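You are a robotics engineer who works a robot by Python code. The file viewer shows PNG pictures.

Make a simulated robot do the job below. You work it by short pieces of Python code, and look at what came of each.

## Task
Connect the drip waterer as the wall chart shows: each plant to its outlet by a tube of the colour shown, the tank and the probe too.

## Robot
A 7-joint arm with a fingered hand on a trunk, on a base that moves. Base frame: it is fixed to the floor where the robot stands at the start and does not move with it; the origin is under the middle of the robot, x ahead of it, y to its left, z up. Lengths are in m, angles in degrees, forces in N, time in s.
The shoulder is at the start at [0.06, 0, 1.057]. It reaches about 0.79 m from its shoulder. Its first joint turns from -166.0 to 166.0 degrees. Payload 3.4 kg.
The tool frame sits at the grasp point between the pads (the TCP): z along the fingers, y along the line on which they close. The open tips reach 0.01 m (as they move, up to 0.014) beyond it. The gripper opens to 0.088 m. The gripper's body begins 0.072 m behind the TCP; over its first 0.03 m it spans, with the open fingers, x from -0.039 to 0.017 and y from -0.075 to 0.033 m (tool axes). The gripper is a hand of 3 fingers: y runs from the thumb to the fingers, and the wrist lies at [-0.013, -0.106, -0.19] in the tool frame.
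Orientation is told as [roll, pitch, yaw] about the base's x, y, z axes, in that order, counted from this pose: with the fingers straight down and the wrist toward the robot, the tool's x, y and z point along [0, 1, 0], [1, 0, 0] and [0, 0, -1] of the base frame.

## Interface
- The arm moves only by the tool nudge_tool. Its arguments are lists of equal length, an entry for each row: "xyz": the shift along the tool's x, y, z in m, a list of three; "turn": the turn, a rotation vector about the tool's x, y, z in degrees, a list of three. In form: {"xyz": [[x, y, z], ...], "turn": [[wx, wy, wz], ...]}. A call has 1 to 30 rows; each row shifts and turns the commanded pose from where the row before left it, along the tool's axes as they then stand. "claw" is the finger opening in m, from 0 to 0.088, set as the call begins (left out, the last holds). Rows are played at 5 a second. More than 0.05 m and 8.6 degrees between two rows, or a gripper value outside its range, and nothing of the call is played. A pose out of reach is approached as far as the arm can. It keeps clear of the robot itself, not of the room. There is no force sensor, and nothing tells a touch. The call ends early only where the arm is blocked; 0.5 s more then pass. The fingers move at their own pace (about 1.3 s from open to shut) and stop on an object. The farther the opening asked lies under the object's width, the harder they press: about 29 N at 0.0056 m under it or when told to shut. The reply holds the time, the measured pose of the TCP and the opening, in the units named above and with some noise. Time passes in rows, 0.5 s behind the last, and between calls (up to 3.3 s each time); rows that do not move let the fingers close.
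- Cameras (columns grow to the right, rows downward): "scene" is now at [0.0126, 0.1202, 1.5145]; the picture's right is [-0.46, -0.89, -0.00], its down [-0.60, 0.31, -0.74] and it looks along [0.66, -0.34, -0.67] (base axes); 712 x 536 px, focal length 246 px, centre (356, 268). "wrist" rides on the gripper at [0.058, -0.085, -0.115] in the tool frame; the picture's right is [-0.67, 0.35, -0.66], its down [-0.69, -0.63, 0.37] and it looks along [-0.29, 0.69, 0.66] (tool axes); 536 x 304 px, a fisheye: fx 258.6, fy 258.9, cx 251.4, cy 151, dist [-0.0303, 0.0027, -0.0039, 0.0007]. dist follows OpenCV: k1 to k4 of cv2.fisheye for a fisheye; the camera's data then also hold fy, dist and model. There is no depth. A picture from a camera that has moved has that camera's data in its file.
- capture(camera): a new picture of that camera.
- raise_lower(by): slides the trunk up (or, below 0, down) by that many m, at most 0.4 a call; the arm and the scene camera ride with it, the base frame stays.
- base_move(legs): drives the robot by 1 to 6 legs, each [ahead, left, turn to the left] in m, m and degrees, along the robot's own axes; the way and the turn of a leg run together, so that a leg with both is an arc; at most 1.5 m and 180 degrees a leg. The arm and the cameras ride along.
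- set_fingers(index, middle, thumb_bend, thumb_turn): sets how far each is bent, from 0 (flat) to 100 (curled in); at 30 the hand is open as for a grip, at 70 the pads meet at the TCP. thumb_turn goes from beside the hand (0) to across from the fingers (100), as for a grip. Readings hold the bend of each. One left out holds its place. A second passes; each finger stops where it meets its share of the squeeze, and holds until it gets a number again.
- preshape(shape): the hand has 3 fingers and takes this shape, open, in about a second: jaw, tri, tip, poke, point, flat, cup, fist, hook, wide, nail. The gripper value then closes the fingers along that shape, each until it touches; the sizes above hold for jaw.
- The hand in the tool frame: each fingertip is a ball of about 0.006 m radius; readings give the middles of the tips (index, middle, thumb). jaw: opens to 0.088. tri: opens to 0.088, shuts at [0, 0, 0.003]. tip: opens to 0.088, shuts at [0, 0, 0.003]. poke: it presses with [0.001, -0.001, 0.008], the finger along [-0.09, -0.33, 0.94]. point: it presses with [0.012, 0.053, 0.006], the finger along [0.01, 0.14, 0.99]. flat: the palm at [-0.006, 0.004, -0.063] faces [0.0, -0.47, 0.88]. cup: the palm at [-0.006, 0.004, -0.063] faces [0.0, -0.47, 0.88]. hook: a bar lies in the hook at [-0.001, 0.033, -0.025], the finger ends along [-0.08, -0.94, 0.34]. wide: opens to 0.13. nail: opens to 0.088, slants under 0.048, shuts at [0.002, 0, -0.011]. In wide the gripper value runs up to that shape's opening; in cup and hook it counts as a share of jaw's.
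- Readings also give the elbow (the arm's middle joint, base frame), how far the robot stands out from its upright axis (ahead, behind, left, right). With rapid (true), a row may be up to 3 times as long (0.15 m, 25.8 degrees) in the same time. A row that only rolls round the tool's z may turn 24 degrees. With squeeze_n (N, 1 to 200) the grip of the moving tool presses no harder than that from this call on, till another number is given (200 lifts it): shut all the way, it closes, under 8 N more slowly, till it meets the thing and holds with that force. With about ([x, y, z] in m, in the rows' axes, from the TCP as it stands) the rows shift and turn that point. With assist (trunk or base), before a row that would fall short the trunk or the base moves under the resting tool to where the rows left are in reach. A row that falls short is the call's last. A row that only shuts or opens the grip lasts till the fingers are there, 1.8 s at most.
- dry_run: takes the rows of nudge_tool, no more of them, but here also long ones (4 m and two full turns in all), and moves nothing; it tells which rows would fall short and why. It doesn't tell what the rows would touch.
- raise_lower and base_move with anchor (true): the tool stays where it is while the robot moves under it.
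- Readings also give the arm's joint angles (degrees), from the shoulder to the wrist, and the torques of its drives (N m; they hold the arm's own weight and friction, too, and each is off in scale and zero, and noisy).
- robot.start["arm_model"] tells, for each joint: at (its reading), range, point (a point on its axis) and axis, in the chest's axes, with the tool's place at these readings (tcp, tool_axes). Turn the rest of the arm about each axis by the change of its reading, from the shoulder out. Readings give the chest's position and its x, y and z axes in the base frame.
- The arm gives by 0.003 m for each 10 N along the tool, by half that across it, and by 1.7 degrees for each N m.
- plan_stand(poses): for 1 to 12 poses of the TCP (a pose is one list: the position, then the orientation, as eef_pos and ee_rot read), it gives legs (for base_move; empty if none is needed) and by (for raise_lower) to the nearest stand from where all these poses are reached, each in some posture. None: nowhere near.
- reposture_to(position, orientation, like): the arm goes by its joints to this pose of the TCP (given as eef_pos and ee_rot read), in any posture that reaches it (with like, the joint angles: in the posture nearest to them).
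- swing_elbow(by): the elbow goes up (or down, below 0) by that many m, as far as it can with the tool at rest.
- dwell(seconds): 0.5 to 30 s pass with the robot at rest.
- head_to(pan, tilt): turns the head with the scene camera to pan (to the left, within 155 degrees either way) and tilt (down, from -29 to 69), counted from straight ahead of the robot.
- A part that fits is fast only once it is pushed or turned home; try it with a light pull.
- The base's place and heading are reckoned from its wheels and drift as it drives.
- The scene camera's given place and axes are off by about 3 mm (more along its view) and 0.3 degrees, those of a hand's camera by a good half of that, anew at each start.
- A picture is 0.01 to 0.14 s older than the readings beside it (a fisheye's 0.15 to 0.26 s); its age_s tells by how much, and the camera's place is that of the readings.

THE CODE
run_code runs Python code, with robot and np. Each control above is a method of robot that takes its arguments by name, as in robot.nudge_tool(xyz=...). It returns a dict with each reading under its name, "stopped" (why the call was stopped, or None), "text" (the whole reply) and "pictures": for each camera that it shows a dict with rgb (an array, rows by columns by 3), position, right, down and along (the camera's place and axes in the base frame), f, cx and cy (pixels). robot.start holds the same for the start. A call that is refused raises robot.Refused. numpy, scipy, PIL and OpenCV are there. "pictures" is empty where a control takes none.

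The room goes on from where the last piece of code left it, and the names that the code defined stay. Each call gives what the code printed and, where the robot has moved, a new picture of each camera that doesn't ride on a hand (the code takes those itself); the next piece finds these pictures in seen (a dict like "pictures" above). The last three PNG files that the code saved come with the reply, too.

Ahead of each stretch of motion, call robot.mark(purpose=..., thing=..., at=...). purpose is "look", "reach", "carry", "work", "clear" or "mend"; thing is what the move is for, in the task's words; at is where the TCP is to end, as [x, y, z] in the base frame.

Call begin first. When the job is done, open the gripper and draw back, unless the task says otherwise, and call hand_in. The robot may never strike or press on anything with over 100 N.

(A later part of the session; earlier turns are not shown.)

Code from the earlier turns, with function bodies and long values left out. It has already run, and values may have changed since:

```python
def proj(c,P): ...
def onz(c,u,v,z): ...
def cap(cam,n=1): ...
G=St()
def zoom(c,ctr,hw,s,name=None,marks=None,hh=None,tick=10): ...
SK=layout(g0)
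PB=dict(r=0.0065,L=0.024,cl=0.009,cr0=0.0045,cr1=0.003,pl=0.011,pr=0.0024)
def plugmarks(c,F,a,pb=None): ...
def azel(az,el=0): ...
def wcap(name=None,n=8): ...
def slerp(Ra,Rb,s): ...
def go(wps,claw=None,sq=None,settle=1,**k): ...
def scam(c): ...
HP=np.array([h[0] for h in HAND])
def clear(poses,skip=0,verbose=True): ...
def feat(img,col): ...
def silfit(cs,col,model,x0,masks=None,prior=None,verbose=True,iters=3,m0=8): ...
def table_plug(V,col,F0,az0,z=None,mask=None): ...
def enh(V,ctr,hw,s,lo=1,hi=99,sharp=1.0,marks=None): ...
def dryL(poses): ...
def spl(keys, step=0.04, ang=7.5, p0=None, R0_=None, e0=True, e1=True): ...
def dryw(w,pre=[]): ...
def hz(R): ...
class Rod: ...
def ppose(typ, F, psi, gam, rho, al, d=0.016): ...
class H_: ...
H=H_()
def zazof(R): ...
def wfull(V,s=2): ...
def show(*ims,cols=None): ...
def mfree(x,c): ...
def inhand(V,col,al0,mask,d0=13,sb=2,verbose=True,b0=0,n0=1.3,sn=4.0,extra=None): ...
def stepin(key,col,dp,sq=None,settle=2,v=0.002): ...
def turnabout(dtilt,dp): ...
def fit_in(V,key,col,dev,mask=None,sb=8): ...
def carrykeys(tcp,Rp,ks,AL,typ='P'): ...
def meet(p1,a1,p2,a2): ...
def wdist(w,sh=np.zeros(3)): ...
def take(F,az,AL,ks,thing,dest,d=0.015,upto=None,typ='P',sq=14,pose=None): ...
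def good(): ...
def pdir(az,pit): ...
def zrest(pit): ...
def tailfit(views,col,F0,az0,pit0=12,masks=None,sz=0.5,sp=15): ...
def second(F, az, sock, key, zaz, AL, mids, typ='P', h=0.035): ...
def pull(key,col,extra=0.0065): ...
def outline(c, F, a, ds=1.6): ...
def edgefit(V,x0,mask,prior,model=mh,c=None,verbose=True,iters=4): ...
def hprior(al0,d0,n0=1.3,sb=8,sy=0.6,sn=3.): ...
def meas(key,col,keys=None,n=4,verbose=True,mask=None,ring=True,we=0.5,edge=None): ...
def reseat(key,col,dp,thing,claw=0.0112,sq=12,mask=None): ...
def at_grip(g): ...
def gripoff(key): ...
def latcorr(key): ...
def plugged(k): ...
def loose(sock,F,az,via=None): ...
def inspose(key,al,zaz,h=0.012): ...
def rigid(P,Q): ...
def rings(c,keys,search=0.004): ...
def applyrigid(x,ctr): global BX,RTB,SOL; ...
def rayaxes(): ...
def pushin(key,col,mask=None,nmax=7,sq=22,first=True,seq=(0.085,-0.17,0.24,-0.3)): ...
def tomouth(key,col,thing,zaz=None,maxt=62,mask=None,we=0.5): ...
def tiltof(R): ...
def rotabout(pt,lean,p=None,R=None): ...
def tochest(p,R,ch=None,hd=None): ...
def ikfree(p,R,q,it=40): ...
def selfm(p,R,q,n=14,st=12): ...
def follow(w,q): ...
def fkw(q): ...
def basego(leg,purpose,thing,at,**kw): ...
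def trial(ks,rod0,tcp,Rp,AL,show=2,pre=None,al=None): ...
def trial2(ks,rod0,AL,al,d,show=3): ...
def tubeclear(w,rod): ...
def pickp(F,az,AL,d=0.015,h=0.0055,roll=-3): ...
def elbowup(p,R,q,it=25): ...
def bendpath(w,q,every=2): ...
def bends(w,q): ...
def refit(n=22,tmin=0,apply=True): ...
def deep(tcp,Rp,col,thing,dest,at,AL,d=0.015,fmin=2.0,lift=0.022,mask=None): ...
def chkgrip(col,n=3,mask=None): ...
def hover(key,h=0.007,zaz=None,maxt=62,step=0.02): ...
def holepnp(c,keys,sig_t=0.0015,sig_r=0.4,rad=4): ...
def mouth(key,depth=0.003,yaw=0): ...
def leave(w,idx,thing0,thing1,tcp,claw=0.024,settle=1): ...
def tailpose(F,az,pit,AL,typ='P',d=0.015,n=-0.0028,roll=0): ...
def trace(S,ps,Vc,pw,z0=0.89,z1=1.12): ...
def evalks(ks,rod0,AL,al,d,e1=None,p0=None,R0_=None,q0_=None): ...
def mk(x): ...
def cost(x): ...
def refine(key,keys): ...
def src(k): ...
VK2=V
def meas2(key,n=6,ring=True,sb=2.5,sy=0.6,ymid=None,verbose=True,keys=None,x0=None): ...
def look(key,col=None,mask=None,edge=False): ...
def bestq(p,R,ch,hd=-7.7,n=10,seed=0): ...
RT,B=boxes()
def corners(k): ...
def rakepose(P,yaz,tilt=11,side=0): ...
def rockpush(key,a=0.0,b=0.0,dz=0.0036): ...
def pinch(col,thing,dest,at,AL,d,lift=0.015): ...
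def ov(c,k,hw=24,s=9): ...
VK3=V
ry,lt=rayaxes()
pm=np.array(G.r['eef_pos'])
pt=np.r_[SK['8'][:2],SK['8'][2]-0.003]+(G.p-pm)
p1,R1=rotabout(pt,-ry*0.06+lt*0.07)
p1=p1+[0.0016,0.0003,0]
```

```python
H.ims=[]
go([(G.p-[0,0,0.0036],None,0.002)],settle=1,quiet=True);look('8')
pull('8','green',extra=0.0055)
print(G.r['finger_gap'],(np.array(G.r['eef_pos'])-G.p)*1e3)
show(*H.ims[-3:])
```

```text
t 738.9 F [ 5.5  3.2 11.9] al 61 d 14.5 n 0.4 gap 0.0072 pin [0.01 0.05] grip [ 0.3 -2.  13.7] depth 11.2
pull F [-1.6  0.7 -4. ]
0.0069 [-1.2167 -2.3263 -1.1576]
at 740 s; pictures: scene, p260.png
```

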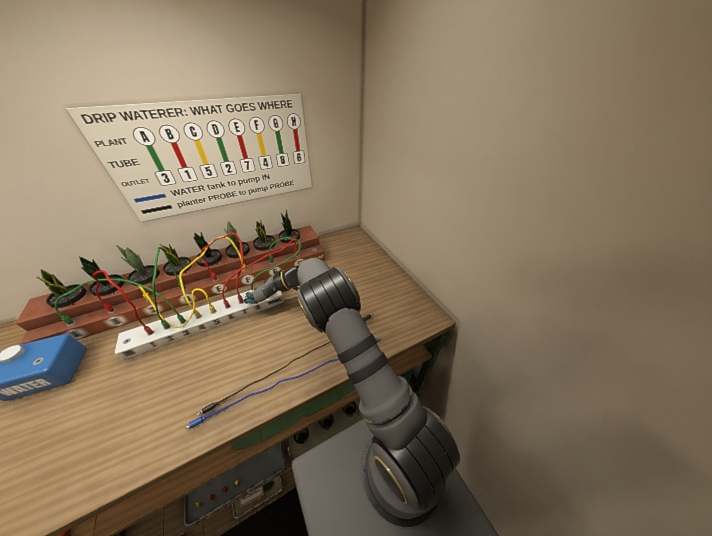

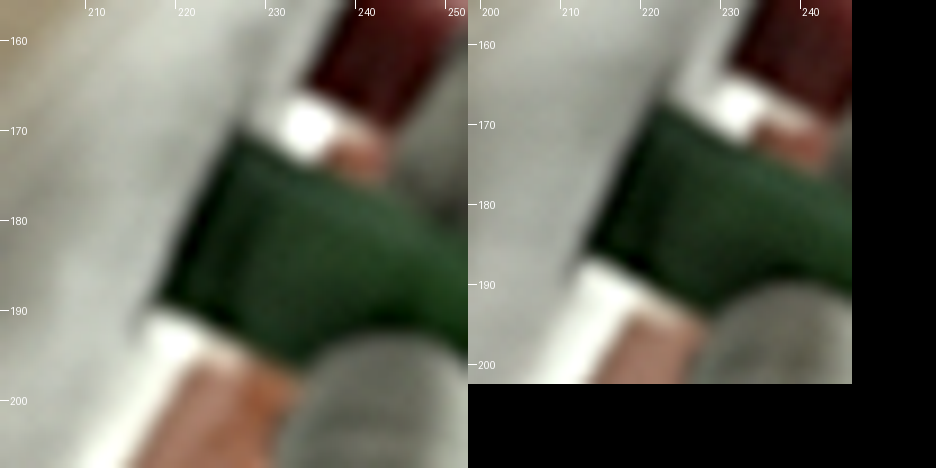

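```python
plugged('8')
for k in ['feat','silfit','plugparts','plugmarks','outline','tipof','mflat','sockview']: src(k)
show(enh(VK3,(186,168),32,12),enh(VK2,(186,200),32,12),cols=2)
```

```text
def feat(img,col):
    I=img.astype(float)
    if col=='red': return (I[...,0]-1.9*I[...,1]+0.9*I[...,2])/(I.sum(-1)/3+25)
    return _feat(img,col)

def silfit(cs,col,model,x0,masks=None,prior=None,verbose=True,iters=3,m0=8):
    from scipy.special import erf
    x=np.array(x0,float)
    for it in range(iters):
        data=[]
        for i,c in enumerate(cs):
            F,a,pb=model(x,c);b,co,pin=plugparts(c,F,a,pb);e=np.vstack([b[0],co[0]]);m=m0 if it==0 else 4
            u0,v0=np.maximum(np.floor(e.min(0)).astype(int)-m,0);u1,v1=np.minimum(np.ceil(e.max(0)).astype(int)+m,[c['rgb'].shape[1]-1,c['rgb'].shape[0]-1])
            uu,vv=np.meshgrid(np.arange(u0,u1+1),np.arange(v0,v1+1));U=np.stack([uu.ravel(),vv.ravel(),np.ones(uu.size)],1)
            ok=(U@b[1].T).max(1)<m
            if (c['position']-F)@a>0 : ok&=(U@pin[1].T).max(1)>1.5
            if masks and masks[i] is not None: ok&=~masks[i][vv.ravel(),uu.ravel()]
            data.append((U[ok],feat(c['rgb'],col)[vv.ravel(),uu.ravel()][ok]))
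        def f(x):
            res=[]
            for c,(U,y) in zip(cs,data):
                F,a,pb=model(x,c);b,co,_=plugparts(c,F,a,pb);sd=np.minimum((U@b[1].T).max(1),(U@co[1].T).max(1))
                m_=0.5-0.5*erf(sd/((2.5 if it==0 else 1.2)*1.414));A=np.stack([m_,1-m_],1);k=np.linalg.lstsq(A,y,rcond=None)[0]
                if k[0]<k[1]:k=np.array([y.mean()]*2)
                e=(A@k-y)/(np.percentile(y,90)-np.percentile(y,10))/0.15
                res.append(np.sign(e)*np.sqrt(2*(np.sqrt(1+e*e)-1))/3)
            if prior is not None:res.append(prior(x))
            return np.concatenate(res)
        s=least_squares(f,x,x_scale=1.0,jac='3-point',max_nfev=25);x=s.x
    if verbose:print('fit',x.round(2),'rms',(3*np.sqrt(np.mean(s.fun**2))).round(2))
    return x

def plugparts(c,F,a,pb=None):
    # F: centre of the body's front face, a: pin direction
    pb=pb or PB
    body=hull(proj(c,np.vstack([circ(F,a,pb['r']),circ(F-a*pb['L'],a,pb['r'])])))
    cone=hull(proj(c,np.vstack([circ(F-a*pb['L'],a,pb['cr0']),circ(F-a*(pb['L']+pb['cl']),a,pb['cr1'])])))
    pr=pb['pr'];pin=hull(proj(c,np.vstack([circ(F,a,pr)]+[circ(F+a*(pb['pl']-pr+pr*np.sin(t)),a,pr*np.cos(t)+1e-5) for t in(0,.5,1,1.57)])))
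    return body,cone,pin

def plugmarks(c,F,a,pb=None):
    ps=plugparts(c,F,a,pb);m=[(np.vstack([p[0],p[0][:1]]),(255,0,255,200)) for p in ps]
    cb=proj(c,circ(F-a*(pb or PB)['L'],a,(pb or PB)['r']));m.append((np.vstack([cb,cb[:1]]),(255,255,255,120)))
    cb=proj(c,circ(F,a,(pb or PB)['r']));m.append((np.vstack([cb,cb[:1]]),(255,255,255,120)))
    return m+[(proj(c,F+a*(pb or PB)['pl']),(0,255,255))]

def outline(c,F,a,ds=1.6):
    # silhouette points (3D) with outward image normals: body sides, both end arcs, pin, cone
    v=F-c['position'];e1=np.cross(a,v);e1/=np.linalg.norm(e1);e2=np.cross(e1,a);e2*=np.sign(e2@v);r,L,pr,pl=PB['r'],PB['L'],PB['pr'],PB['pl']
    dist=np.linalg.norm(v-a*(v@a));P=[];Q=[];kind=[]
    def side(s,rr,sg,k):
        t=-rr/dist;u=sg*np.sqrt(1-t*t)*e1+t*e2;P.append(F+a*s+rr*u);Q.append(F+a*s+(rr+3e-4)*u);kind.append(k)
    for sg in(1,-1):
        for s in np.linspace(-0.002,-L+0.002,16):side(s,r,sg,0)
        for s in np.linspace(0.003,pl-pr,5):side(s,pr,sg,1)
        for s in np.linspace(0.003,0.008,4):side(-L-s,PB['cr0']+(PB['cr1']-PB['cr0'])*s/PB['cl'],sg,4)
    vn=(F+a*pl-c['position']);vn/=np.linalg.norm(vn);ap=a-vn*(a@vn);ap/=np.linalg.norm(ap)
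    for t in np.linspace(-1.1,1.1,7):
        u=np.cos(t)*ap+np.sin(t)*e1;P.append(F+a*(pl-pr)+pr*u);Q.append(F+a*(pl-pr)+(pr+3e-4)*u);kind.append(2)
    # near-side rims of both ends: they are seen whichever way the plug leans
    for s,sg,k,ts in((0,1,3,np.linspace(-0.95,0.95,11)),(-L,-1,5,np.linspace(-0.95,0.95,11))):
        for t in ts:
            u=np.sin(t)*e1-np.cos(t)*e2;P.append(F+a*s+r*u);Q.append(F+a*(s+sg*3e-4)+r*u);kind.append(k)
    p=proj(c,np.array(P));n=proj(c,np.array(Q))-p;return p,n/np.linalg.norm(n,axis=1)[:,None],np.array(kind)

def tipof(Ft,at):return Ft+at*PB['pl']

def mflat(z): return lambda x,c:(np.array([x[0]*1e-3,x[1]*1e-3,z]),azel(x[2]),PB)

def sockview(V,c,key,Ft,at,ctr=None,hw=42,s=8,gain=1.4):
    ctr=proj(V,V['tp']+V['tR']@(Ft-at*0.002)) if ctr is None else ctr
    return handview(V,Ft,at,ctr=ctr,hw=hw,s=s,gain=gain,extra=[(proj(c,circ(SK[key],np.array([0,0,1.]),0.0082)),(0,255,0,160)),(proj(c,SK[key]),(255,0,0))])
at 740 s; pictures: p261.png
```

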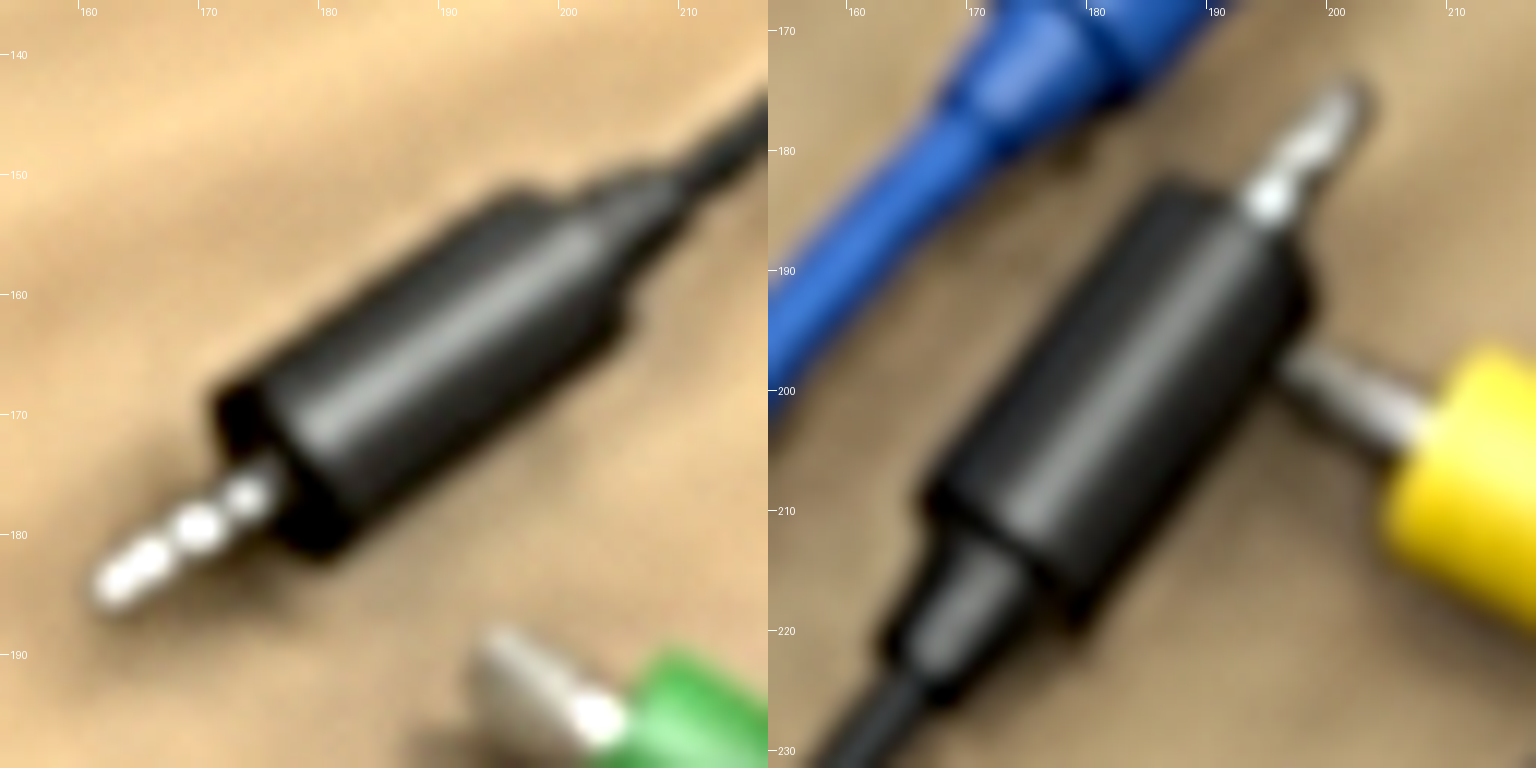

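```python
PBT=dict(PB)
feat0=feat
def feat(img,col):
    I=img.astype(float)
    if col=='black': return -np.clip(I[...,0]-I[...,2],-10,200)/(1.0)-0.25*I[...,0]
    return feat0(img,col)
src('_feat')
ims=[]
for Vk,f0,f1,tip in ((VK3,(176.5,175),(201,158),(161.3,185.3)),(VK2,(193,188),(173,213),(203,174))):
    F0=onz(Vk,*f0,0.888);F1_=onz(Vk,*f1,0.888);a0=np.degrees(np.arctan2(*(F0-F1_)[1::-1]))
    mdl=lambda x,c:(np.array([x[0]*1e-3,x[1]*1e-3,0.882+x[3]*1e-3]),azel(x[2]),dict(PBT,r=x[3]*1e-3,L=x[4]*1e-3,pl=0.0135,pr=0.00175,cr0=0.004,cr1=0.0025))
    x=silfit([Vk],'black',mdl,[F0[0]*1e3,F0[1]*1e3,a0,6,23],m0=5);Fk,ak,pb=mdl(x,None)
    print('pin length',np.linalg.norm(onz(Vk,*tip,Fk[2])-Fk))
    ims.append(zoom(Vk,proj(Vk,Fk-ak*0.008),32,12,marks=plugmarks(Vk,Fk,ak,pb)))
show(*ims,cols=2)
```

```text
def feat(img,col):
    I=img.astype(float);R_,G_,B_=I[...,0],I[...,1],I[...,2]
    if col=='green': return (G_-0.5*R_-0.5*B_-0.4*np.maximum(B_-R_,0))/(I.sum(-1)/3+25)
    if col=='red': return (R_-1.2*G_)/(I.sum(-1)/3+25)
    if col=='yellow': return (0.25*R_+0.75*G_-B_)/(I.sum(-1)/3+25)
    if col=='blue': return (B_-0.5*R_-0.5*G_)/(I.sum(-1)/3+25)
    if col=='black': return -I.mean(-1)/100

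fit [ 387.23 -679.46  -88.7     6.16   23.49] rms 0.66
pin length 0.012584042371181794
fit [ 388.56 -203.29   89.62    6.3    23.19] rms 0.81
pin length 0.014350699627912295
at 740 s; pictures: p262.png
```

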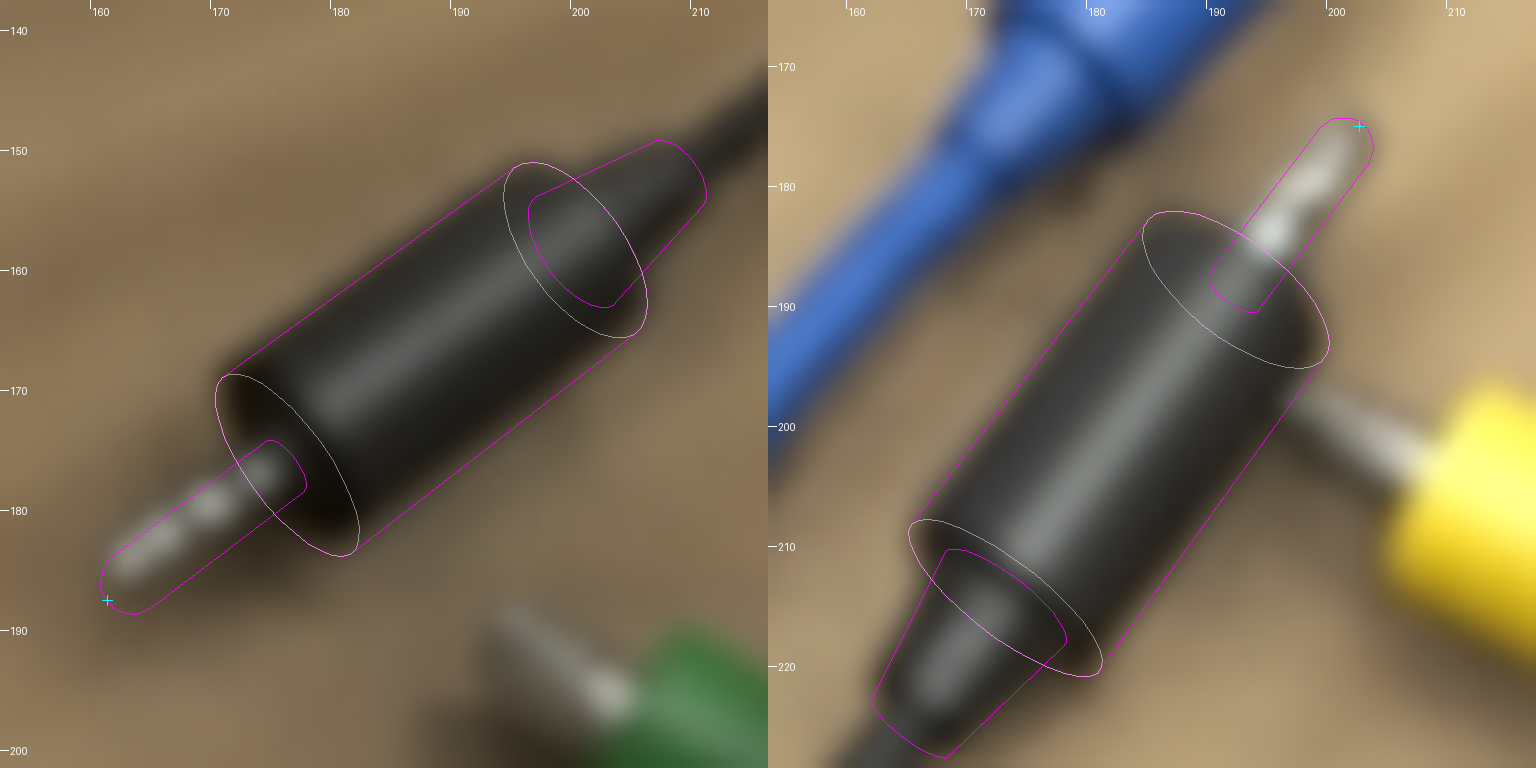

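```python
PBK=dict(r=0.0061,L=0.023,cl=0.009,cr0=0.004,cr1=0.0025,pl=0.014,pr=0.00175);PB.update(PBK)
F=np.array([0.3872,-0.6795,0.888]);az=271.3;AL=61
tcp,Rp=pickp(F,az,AL,d=0.0155,h=0.0026,roll=-3)
b=hz(G.R)
w,idx=spl([(G.p-b*0.02+[0,0,.014],None,2),(G.p-b*0.06+[0,0,.04],slerp(G.R,Rp,0.08)),(np.array([0.47,-0.54,0.985]),slerp(G.R,Rp,0.55)),(tcp+[0,0,0.04],Rp,1.1)])
print(len(w),idx,wdist(w).round(2));clear(w);Qw=follow(w+[(tcp,Rp)],G.r['joint angles']);print(Qw.round(0)[::2]);d=dryw(w+[(tcp,Rp)]);print(d['text'][:800])
rodK=Rod([F,F-azel(az)*0.05,(0.377,-0.53,0.884),(0.383,-0.40,0.884),(0.387,-0.25,0.885),(0.3886,-0.203,0.888)],L=0.48,Lg=0.09)
for i in range(3):rodK.step((F,azel(az)),None)
for zaz in (-10,-15,-20,-25):
    p_,R_=ppose('P',SK['PL']+[0,0,0.005],zaz+180,90,0,61,d=0.015);print(zaz,wdist([(p_,R_)]));clear([(p_,R_)])
```

```text
18 [2, 4, 11, 18] [0.48 0.46 0.45 0.45 0.45 0.46 0.47 0.47 0.48 0.48 0.48 0.48 0.47 0.47 0.46 0.45 0.44 0.44]
clearance mm (row, ball): {'pump': (14, 0, 3), 'plug7': (10, 0, 2), 'plug8': (-4, 0, 0)}
[[ -12.   49.  -18.   81.  -83.  -70.  -15.]
 [ -15.   37.  -23.   91.  -95.  -72.  -10.]
 [ -17.   33.  -28.   90. -112.  -78.   -5.]
 [ -19.   32.  -33.   86. -127.  -84.   -1.]
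 [ -21.   33.  -36.   82. -140.  -91.   -0.]
 [ -24.   34.  -39.   81. -152.  -94.   -1.]
 [ -26.   35.  -41.   83. -163.  -93.   -4.]
 [ -30.   38.  -43.   88. -173.  -89.   -7.]
 [ -33.   43.  -45.   93. -182.  -81.   -7.]
 [ -32.   49.  -43.   95. -182.  -75.   -6.]]
19 rows (every 1): every row is in reach

every row is in reach
fingertips at the last pose, as now bent (base frame): [[0.376, -0.667, 0.885], [0.384, -0.638, 0.914], [0.395, -0.667, 0.887]]
-10 [0.5752]
clearance mm (row, ball): {'step': (12, 0, 3), 'upper': (15, 0, 3), 'plugH': (18, 0, 4)}
-15 [0.5635]
clearance mm (row, ball): {'step': (12, 0, 3), 'upper': (15, 0, 2), 'plugH': (14, 0, 4)}
-20 [0.5529]
clearance mm (row, ball): {'step': (12, 0, 3), 'upper': (12, 0, 2), 'plugH': (12, 0, 4)}
-25 [0.5437]
clearance mm (row, ball): {'step': (12, 0, 3), 'upper': (9, 0, 2), 'plugH': (10, 0, 4)}
at 740 s; pictures: scene
```

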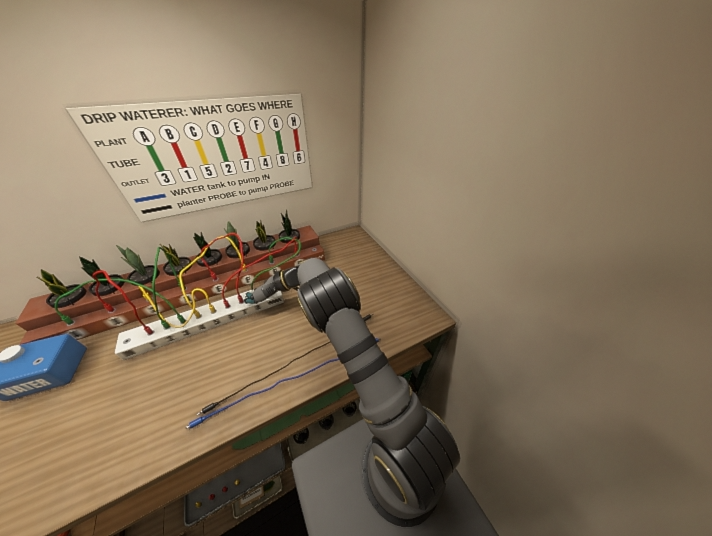

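```python
ksK=[((.40,-.70,.945),274,18,-8),((.49,-.725,1.0),284,50,-55),((.625,-.705,1.0),295,76,-108),(SK['PL']+[-.004,0,.036],300,89,-140)]
w2,idx2,rod2=trial(ksK,rodK,tcp,Rp,AL,show=2);clear(w2);print(zazof(w2[-1][1]))
Q=follow(w2,Qw[-1]);print(Q.round(0)[::3]);print(tubeclear(w2,rod2))
d=dryL(w[1::3]+[(tcp,Rp)]+w2[1::2]+[w2[-1],(w2[-1][0]-[0,0,0.04],w2[-1][1])]);print(d['text'][:400])
print(rod2.X[::3].round(3))
```

```text
1 [ 0.39 -0.67  0.89] wd 0.44 tail [ 0.388 -0.201  0.888] 89 2 My 5 |M| 5
* 2 [ 0.39 -0.67  0.91] wd 0.44 tail [ 0.388 -0.209  0.888] 88 2 My 9 |M| 9
  3 [ 0.39 -0.68  0.93] wd 0.45 tail [ 0.388 -0.222  0.888] 89 2 My 14 |M| 14
* 4 [ 0.4  -0.69  0.94] wd 0.46 tail [ 0.387 -0.235  0.888] 90 2 My 17 |M| 17
  5 [ 0.41 -0.69  0.96] wd 0.47 tail [ 0.386 -0.247  0.888] 90 2 My 19 |M| 19
  7 [ 0.43 -0.7   0.98] wd 0.49 tail [ 0.385 -0.272  0.888] 94 2 My 21 |M| 24
  9 [ 0.46 -0.71  1.  ] wd 0.50 tail [ 0.385 -0.295  0.888] 98 2 My 20 |M| 27
* 11 [ 0.5  -0.71  1.01] wd 0.52 tail [ 0.386 -0.313  0.888] 103 2 My 16 |M| 29
  13 [ 0.53 -0.71  1.01] wd 0.52 tail [ 0.387 -0.327  0.888] 108 2 My 9 |M| 31
  15 [ 0.58 -0.71  1.01] wd 0.53 tail [ 0.391 -0.344  0.888] 115 2 My -1 |M| 33
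  17 [ 0.62 -0.7   1.01] wd 0.53 tail [ 0.399 -0.364  0.888] 122 3 My -12 |M| 35
* 18 [ 0.64 -0.7   1.01] wd 0.53 tail [ 0.404 -0.375  0.888] 125 3 My -18 |M| 36
  19 [ 0.67 -0.69  1.01] wd 0.53 tail [ 0.409 -0.383  0.888] 129 3 My -23 |M| 36
  21 [ 0.72 -0.68  0.99] wd 0.54 tail [ 0.419 -0.398  0.888] 135 2 My -32 |M| 36
* 22 [ 0.74 -0.67  0.98] wd 0.55 tail [ 0.423 -0.403  0.888] 137 2 My -33 |M| 36
end [ 0.425 -0.406  0.888] 138 2
clearance mm (row, ball): {'table': (0, 0, 3), 'wallR': (16, 14, 15)}
-20.349425343740265
[[ -32.   48.  -43.   95. -182.  -76.   -6.]
 [ -24.   40.  -43.   90. -180.  -83.  -20.]
 [ -10.   35.  -39.   83. -167.  -87.  -35.]
 [   4.   37.  -34.   72. -147.  -93.  -39.]
 [  13.   43.  -29.   64. -129.  -95.  -33.]
 [  18.   48.  -23.   61. -111.  -88.  -21.]
 [  16.   52.  -19.   60.  -97.  -73.   -8.]
 [  10.   59.  -16.   53.  -88.  -51.    8.]]
[(39, 11), (42, 11), (46, 11), (51, 11), (54, 11), (56, 11), (57, 11), (58, 11), (58, 11), (58, 11), (57, 11), (56, 11), (54, 11), (52, 11), (49, 11), (45, 11), (41, 11), (37, 11), (32, 11), (27, 11), (20, 11), (11, 12), (7, 12)]
every row is in reach
fingertips at the last pose, as now bent (base frame): [[0.727, -0.664, 0.942], [0.696, -0.663, 0.97], [0.719, -0.681, 0.942]]
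[[ 0.727 -0.672  0.968]
 [ 0.705 -0.651  1.018]
 [ 0.666 -0.615  0.999]
 [ 0.633 -0.587  0.961]
 [ 0.6   -0.559  0.924]
 [ 0.561 -0.526  0.897]
 [ 0.519 -0.489  0.885]
 [ 0.476 -0.452  0.885]
 [ 0.425 -0.406  0.888]]
at 740 s; pictures: scene
```

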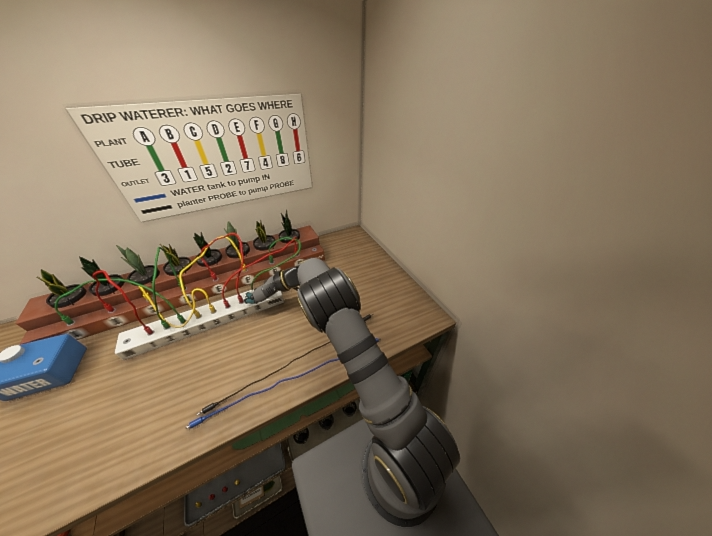

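```python
leave(w,idx,'green plug in outlet 8',"black probe lead, first plug",tcp,claw=0.024)
V=wcap();S=scam(cap('scene',6))
F,az,im=table_plug(V,'black',F,az);print(F,az)
show(wfull(H.Vrel,1),wfull(V,1),im,cols=3);show(zoom(S,(265,270),60,7,hh=50))
```

```text
t 746.2 cmd [ 0.3865 -0.6681  0.9143] dev mm [-2.7  0.1 -0.7] deg [-0.   0.1 -0.3] gap 0.024 q [ -46   59  -67   95 -164  -81  -23] elb [ 0.25 -0.38  1.18] tq [-0.46, -8.65, -5.49, -2.65, -0.66, -0.12, 0.03] chest z 1.056
fit [ 385.43 -681.81  266.05] rms 0.74
[ 0.3854 -0.6818  0.888 ] 266.0457094752702
at 746 s; pictures: scene, p263.png, p264.png
```

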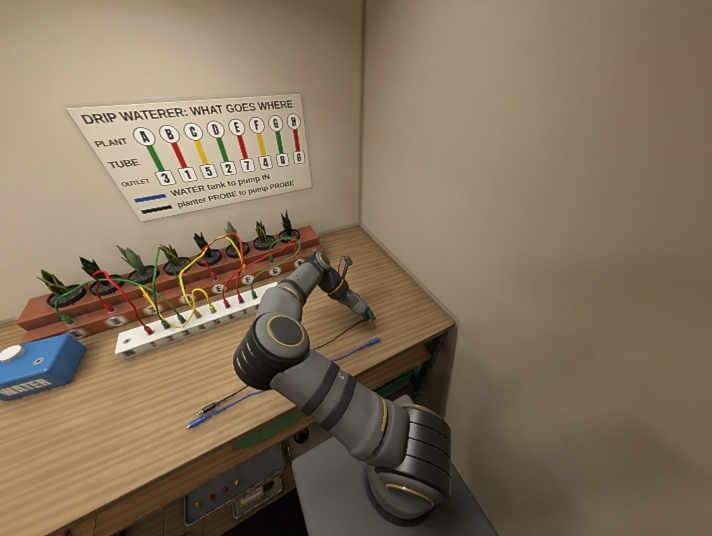

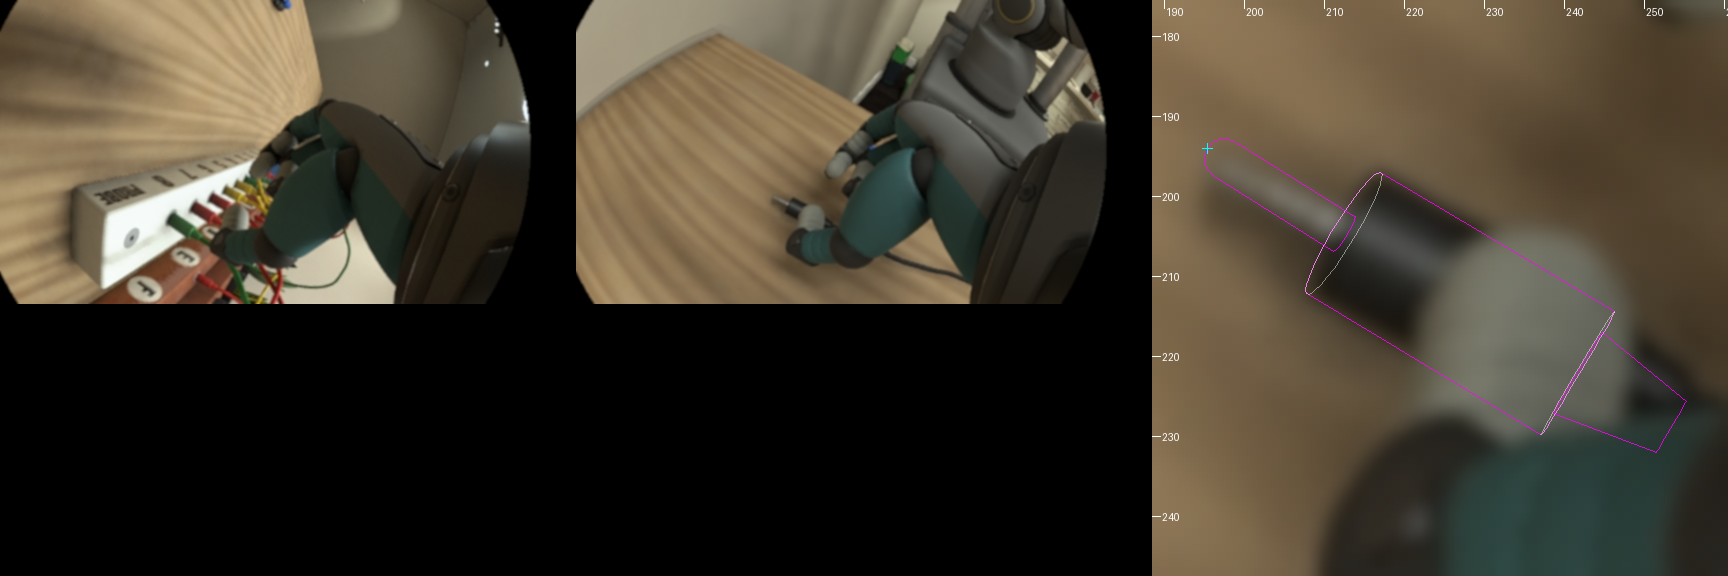

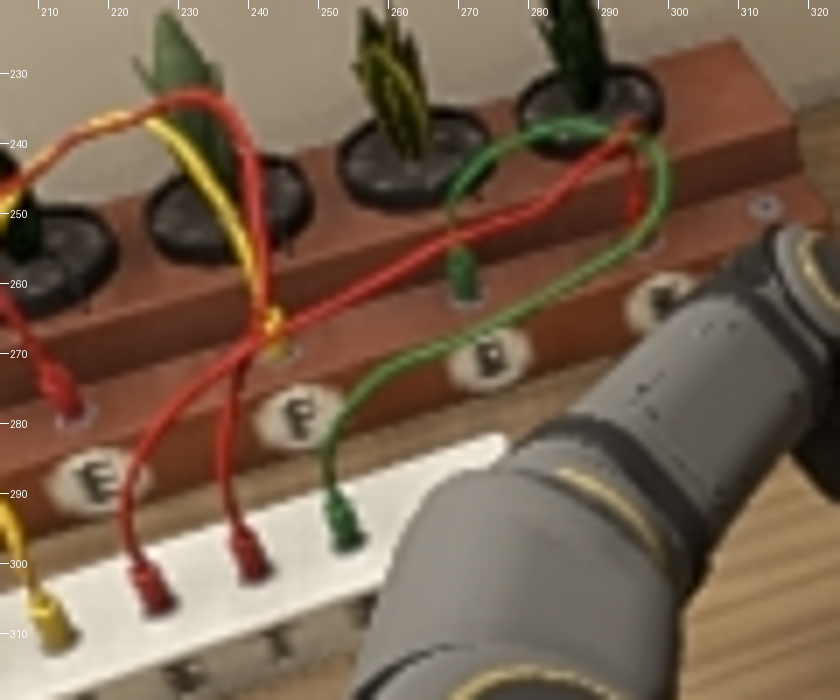

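```python
az=268.5;AL=61
tcp,Rp=pickp(F,az,AL,d=0.0152,h=0.0024,roll=-3)
ims=deep(tcp,Rp,'black',"black probe lead, first plug","the planter's PROBE socket",SK['PL']+[0,0,0.02],61,d=0.015,fmin=1.0,lift=0.018)
print(G.r['finger_gap'],G.r['fingertips'],H.al,H.d,H.n)
show(*ims);show(wfull(H.Vlift))
```

```text
F [-0.4 -0.5  6.6] dev [-2.7 -0.8  2.5]
t 749.6 gap 0.0083 tips [[0.0044, 0.0083, -0.0113], [-0.0081, -0.0034, -0.0453], [0.0014, -0.0127, -0.0115]] bend [74.0, 97.0, 50.0, 100.0] dev [-2.5  0.   2.4] tq [0.27, -8.84, -4.84, -1.8, -0.05, 0.04, -0.01]
t 751.0 cmd [ 0.3853 -0.6707  0.8921] dev mm [-2.5 -1.5  0. ] deg [-0.1  0.1  0.1] gap 0.0088 q [ -48   74  -77   94 -149  -85  -30] elb [ 0.26 -0.36  1.12] tq [-0.34, -8.91, -6.48, -1.37, -0.63, -0.18, 0.0] chest z 1.0554
fit [  2.48  -2.1  -11.56  62.47  -0.77  11.21] rms 1.06
n -0.6 pin tip [24.8 -2.4  0.1]
0.0088 [[0.0031, 0.0088, -0.0101], [-0.0067, -0.0023, -0.0466], [0.0014, -0.0127, -0.0115]] 62.46543605989069 11.214501311392267 -0.6257505548973484
at 751 s; pictures: scene, p265.png, p266.png
```

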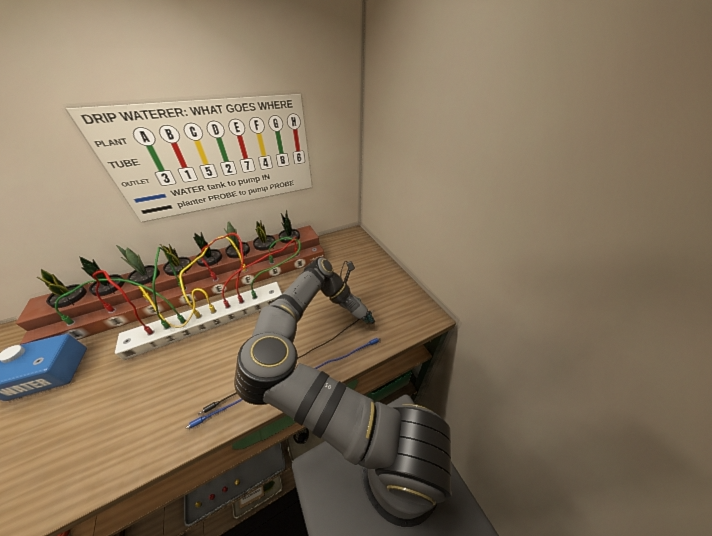

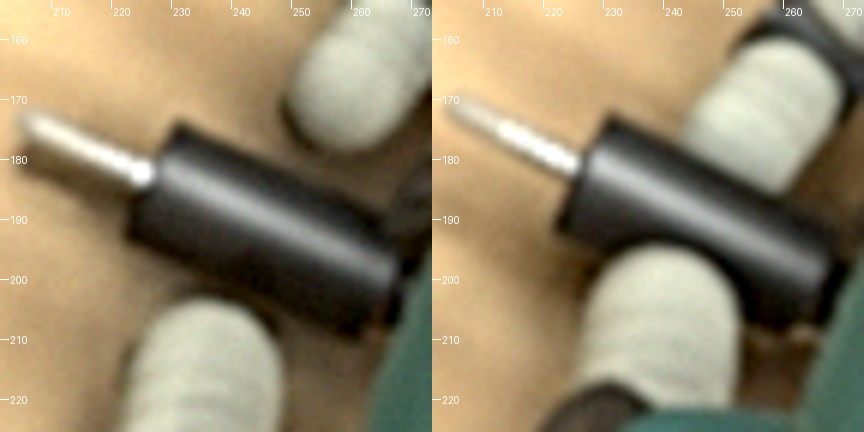

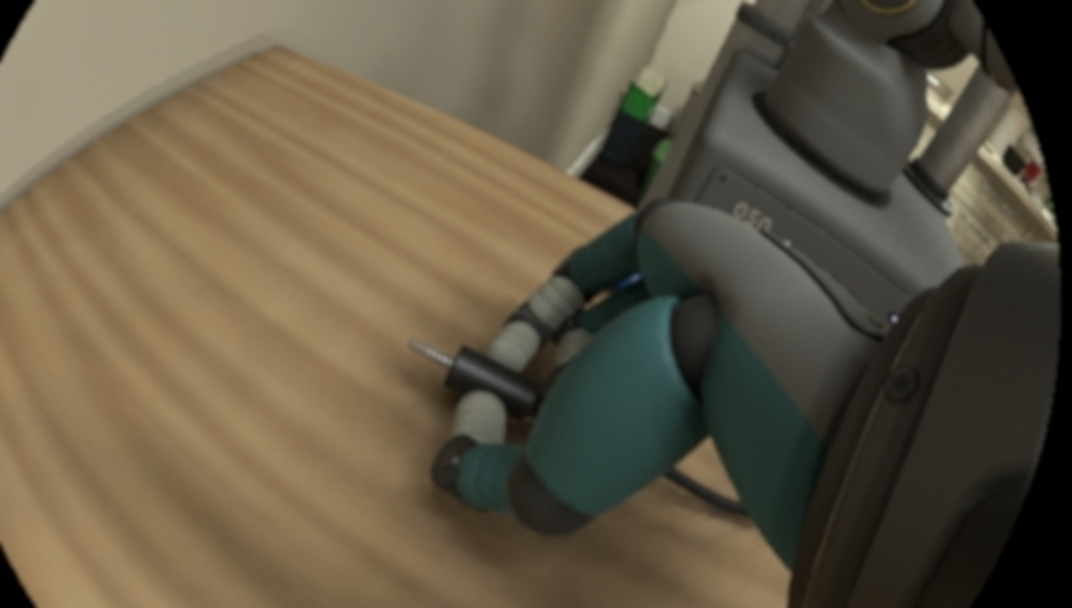

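```python
ksK=[((.405,-.68,.945),274,18,-8),((.49,-.675,1.01),284,50,-55),((.62,-.68,1.01),295,76,-110),(SK['PL']+[-.004,0,.038],300,89,-141)]
w2,idx2=spl([ppose('P',k[0],*k[1:4],61,d=0.0112) for k in ksK]);d=dryw(w2);o=clear(w2)
print(min(((x[0]+HP@x[1].T)@RT)[:,1].min() for x in w2)-B['wallR'][1][1])
if 'every row' in d['text'] and 'wallR' not in o:
    r=go(w2,claw=0.0,sq=22,ang=8.5)
    V=wcap(None,6);S=scam(cap('scene',6));print(G.r['fingertips'])
    show(enh(V,(235,188),40,7),wfull(V,2),cols=1);show(zoom(S,(290,300),90,6,hh=75))
```

```text
22 rows (every 1): every row is in reach

clearance mm (row, ball): {}
0.08352816450182998
t 756.3 cmd [ 0.7365 -0.6733  0.9772] dev mm [-2.3 -0.6 -0.3] deg [ 0.2  0.1 -0.2] gap 0.0068 q [ -3  66 -42  52 -67 -54  13] elb [ 0.29 -0.54  1.14] tq [0.04, -13.52, -2.76, -4.96, 0.85, -0.07, 0.0] chest z 1.0577
[[0.003, 0.0085, -0.0109], [-0.0073, -0.0021, -0.0495], [0.0023, -0.0115, -0.0106]]
at 757 s; pictures: scene, p267.png, p268.png
```

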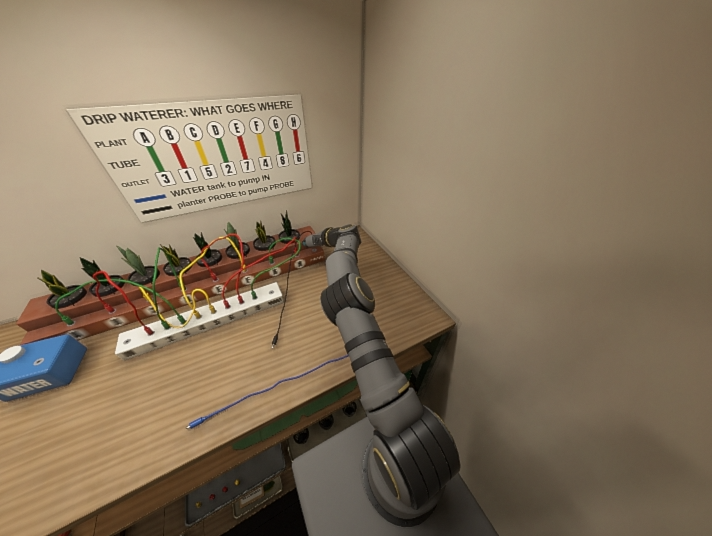

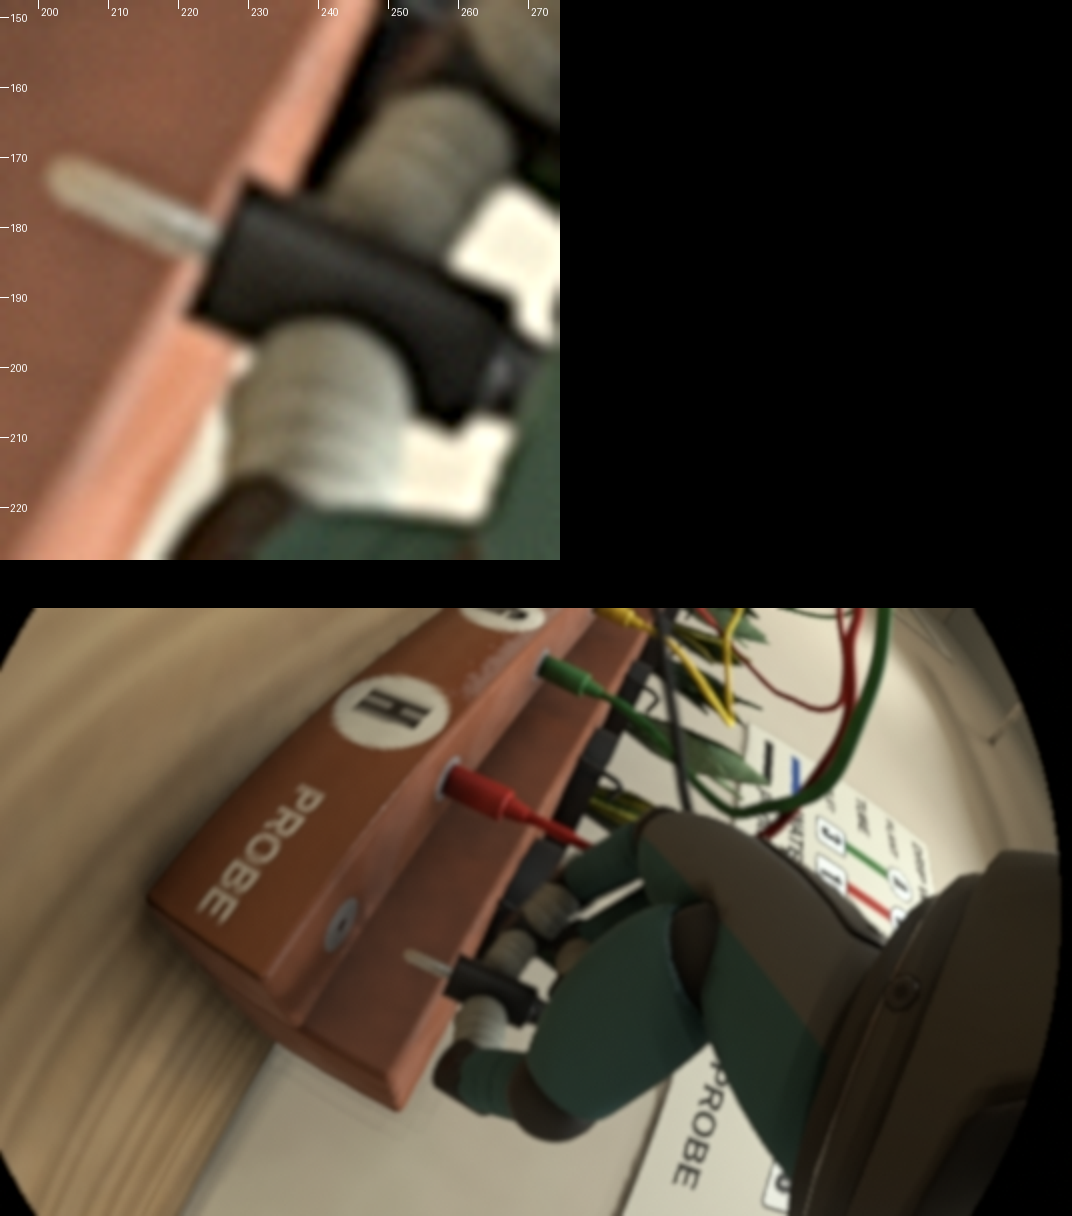

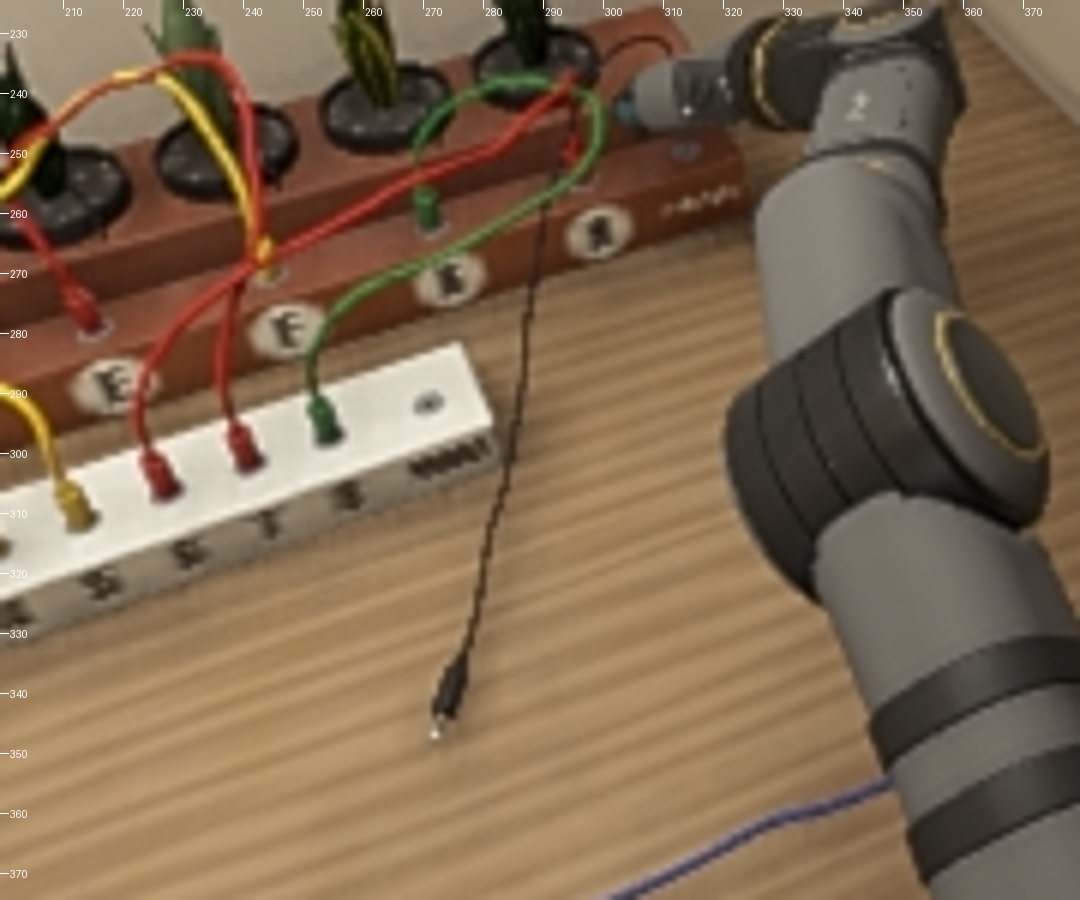

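```python
H.devp=None;H.ims=[];H.x=np.array([2.3,-2.0,-11.0,60,0,11.8,0.15])
meas2('PL',n=10,sb=1.0,ymid=-2.0);meas2('PL',n=10,sb=1.0,ymid=-2.0)
show(H.ims[-1],ov(H.c,'PL'),ov(H.c,'H'),ov(H.c,'G'),cols=4)
```

```text
pnp ['PL'] dev mm/deg [ 0.02  0.31  0.26  0.03  0.   -0.  ] rms px 0.0
al 60.8 be -1.8 d 11.8 n -0.3 y -2.1 dev [-1.1  0.   0.3] tip-socket [-6.8 -0.4 23.7] pin [-0.   -0.04 -1.  ]
pnp ['PL'] dev mm/deg [ 0.03 -0.03  0.06 -0.   -0.    0.  ] rms px 0.0
al 60.9 be -1.8 d 11.9 n -0.3 y -2.1 dev [-1.1 -0.   0.3] tip-socket [-6.8 -0.5 23.7] pin [-0.   -0.05 -1.  ]
at 757 s; pictures: p269.png
```

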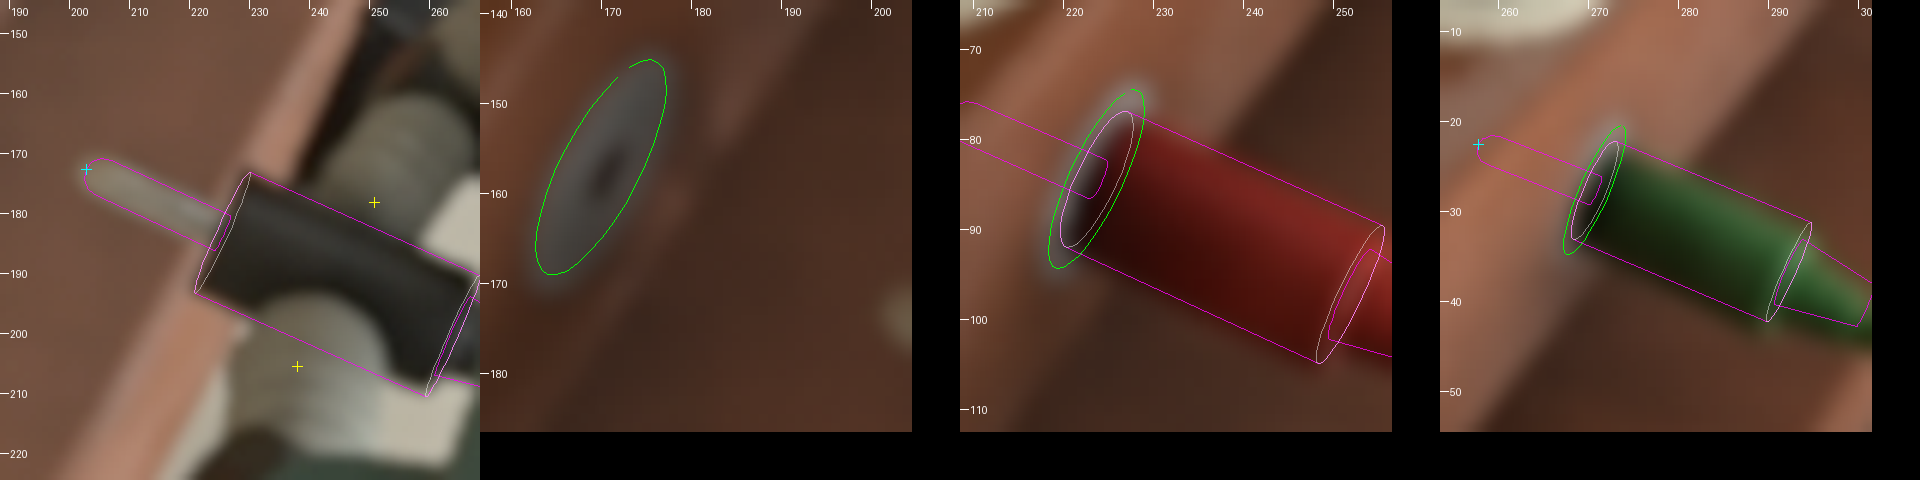

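```python
PB['pl']=0.0143
meas2('PL',n=6,sb=0.7,ymid=-2.0,verbose=False)
hover('PL',h=0.0035,maxt=63)
meas2('PL',n=10,sb=0.7,ymid=-2.0);print(G.r['finger_gap'])
show(H.ims[-1],enh(H.V,(208,175),24,12),ov(H.c,'H'),cols=3)
```

```text
clearance mm (row, ball): {'upper': (8, 0, 2), 'plugH': (11, 0, 4)}
t 758.2 cmd [ 0.7431 -0.6741  0.957 ] dev mm [-2.1 -1.5 -0.2] deg [-0.2  0.1 -0. ] gap 0.0068 q [  0  71 -42  45 -67 -53  18] elb [ 0.3  -0.55  1.12] tq [0.43, -13.74, -2.16, -5.36, 0.86, -0.04, -0.01] chest z 1.0577
pnp [] dev mm/deg [0. 0. 0. 0. 0. 0.] rms px None
pnp ['PL'] dev mm/deg [ 0.43 -0.86  1.14 -0.03 -0.    0.01] rms px 0.01
al 57.1 be -0.3 d 11.7 n -0.7 y -2.1 dev [-0.7 -0.8  1.4] tip-socket [ 1.2 -0.9  4.7] pin [ 0.05 -0.01 -1.  ]
0.0068
at 758 s; pictures: scene, p270.png
```

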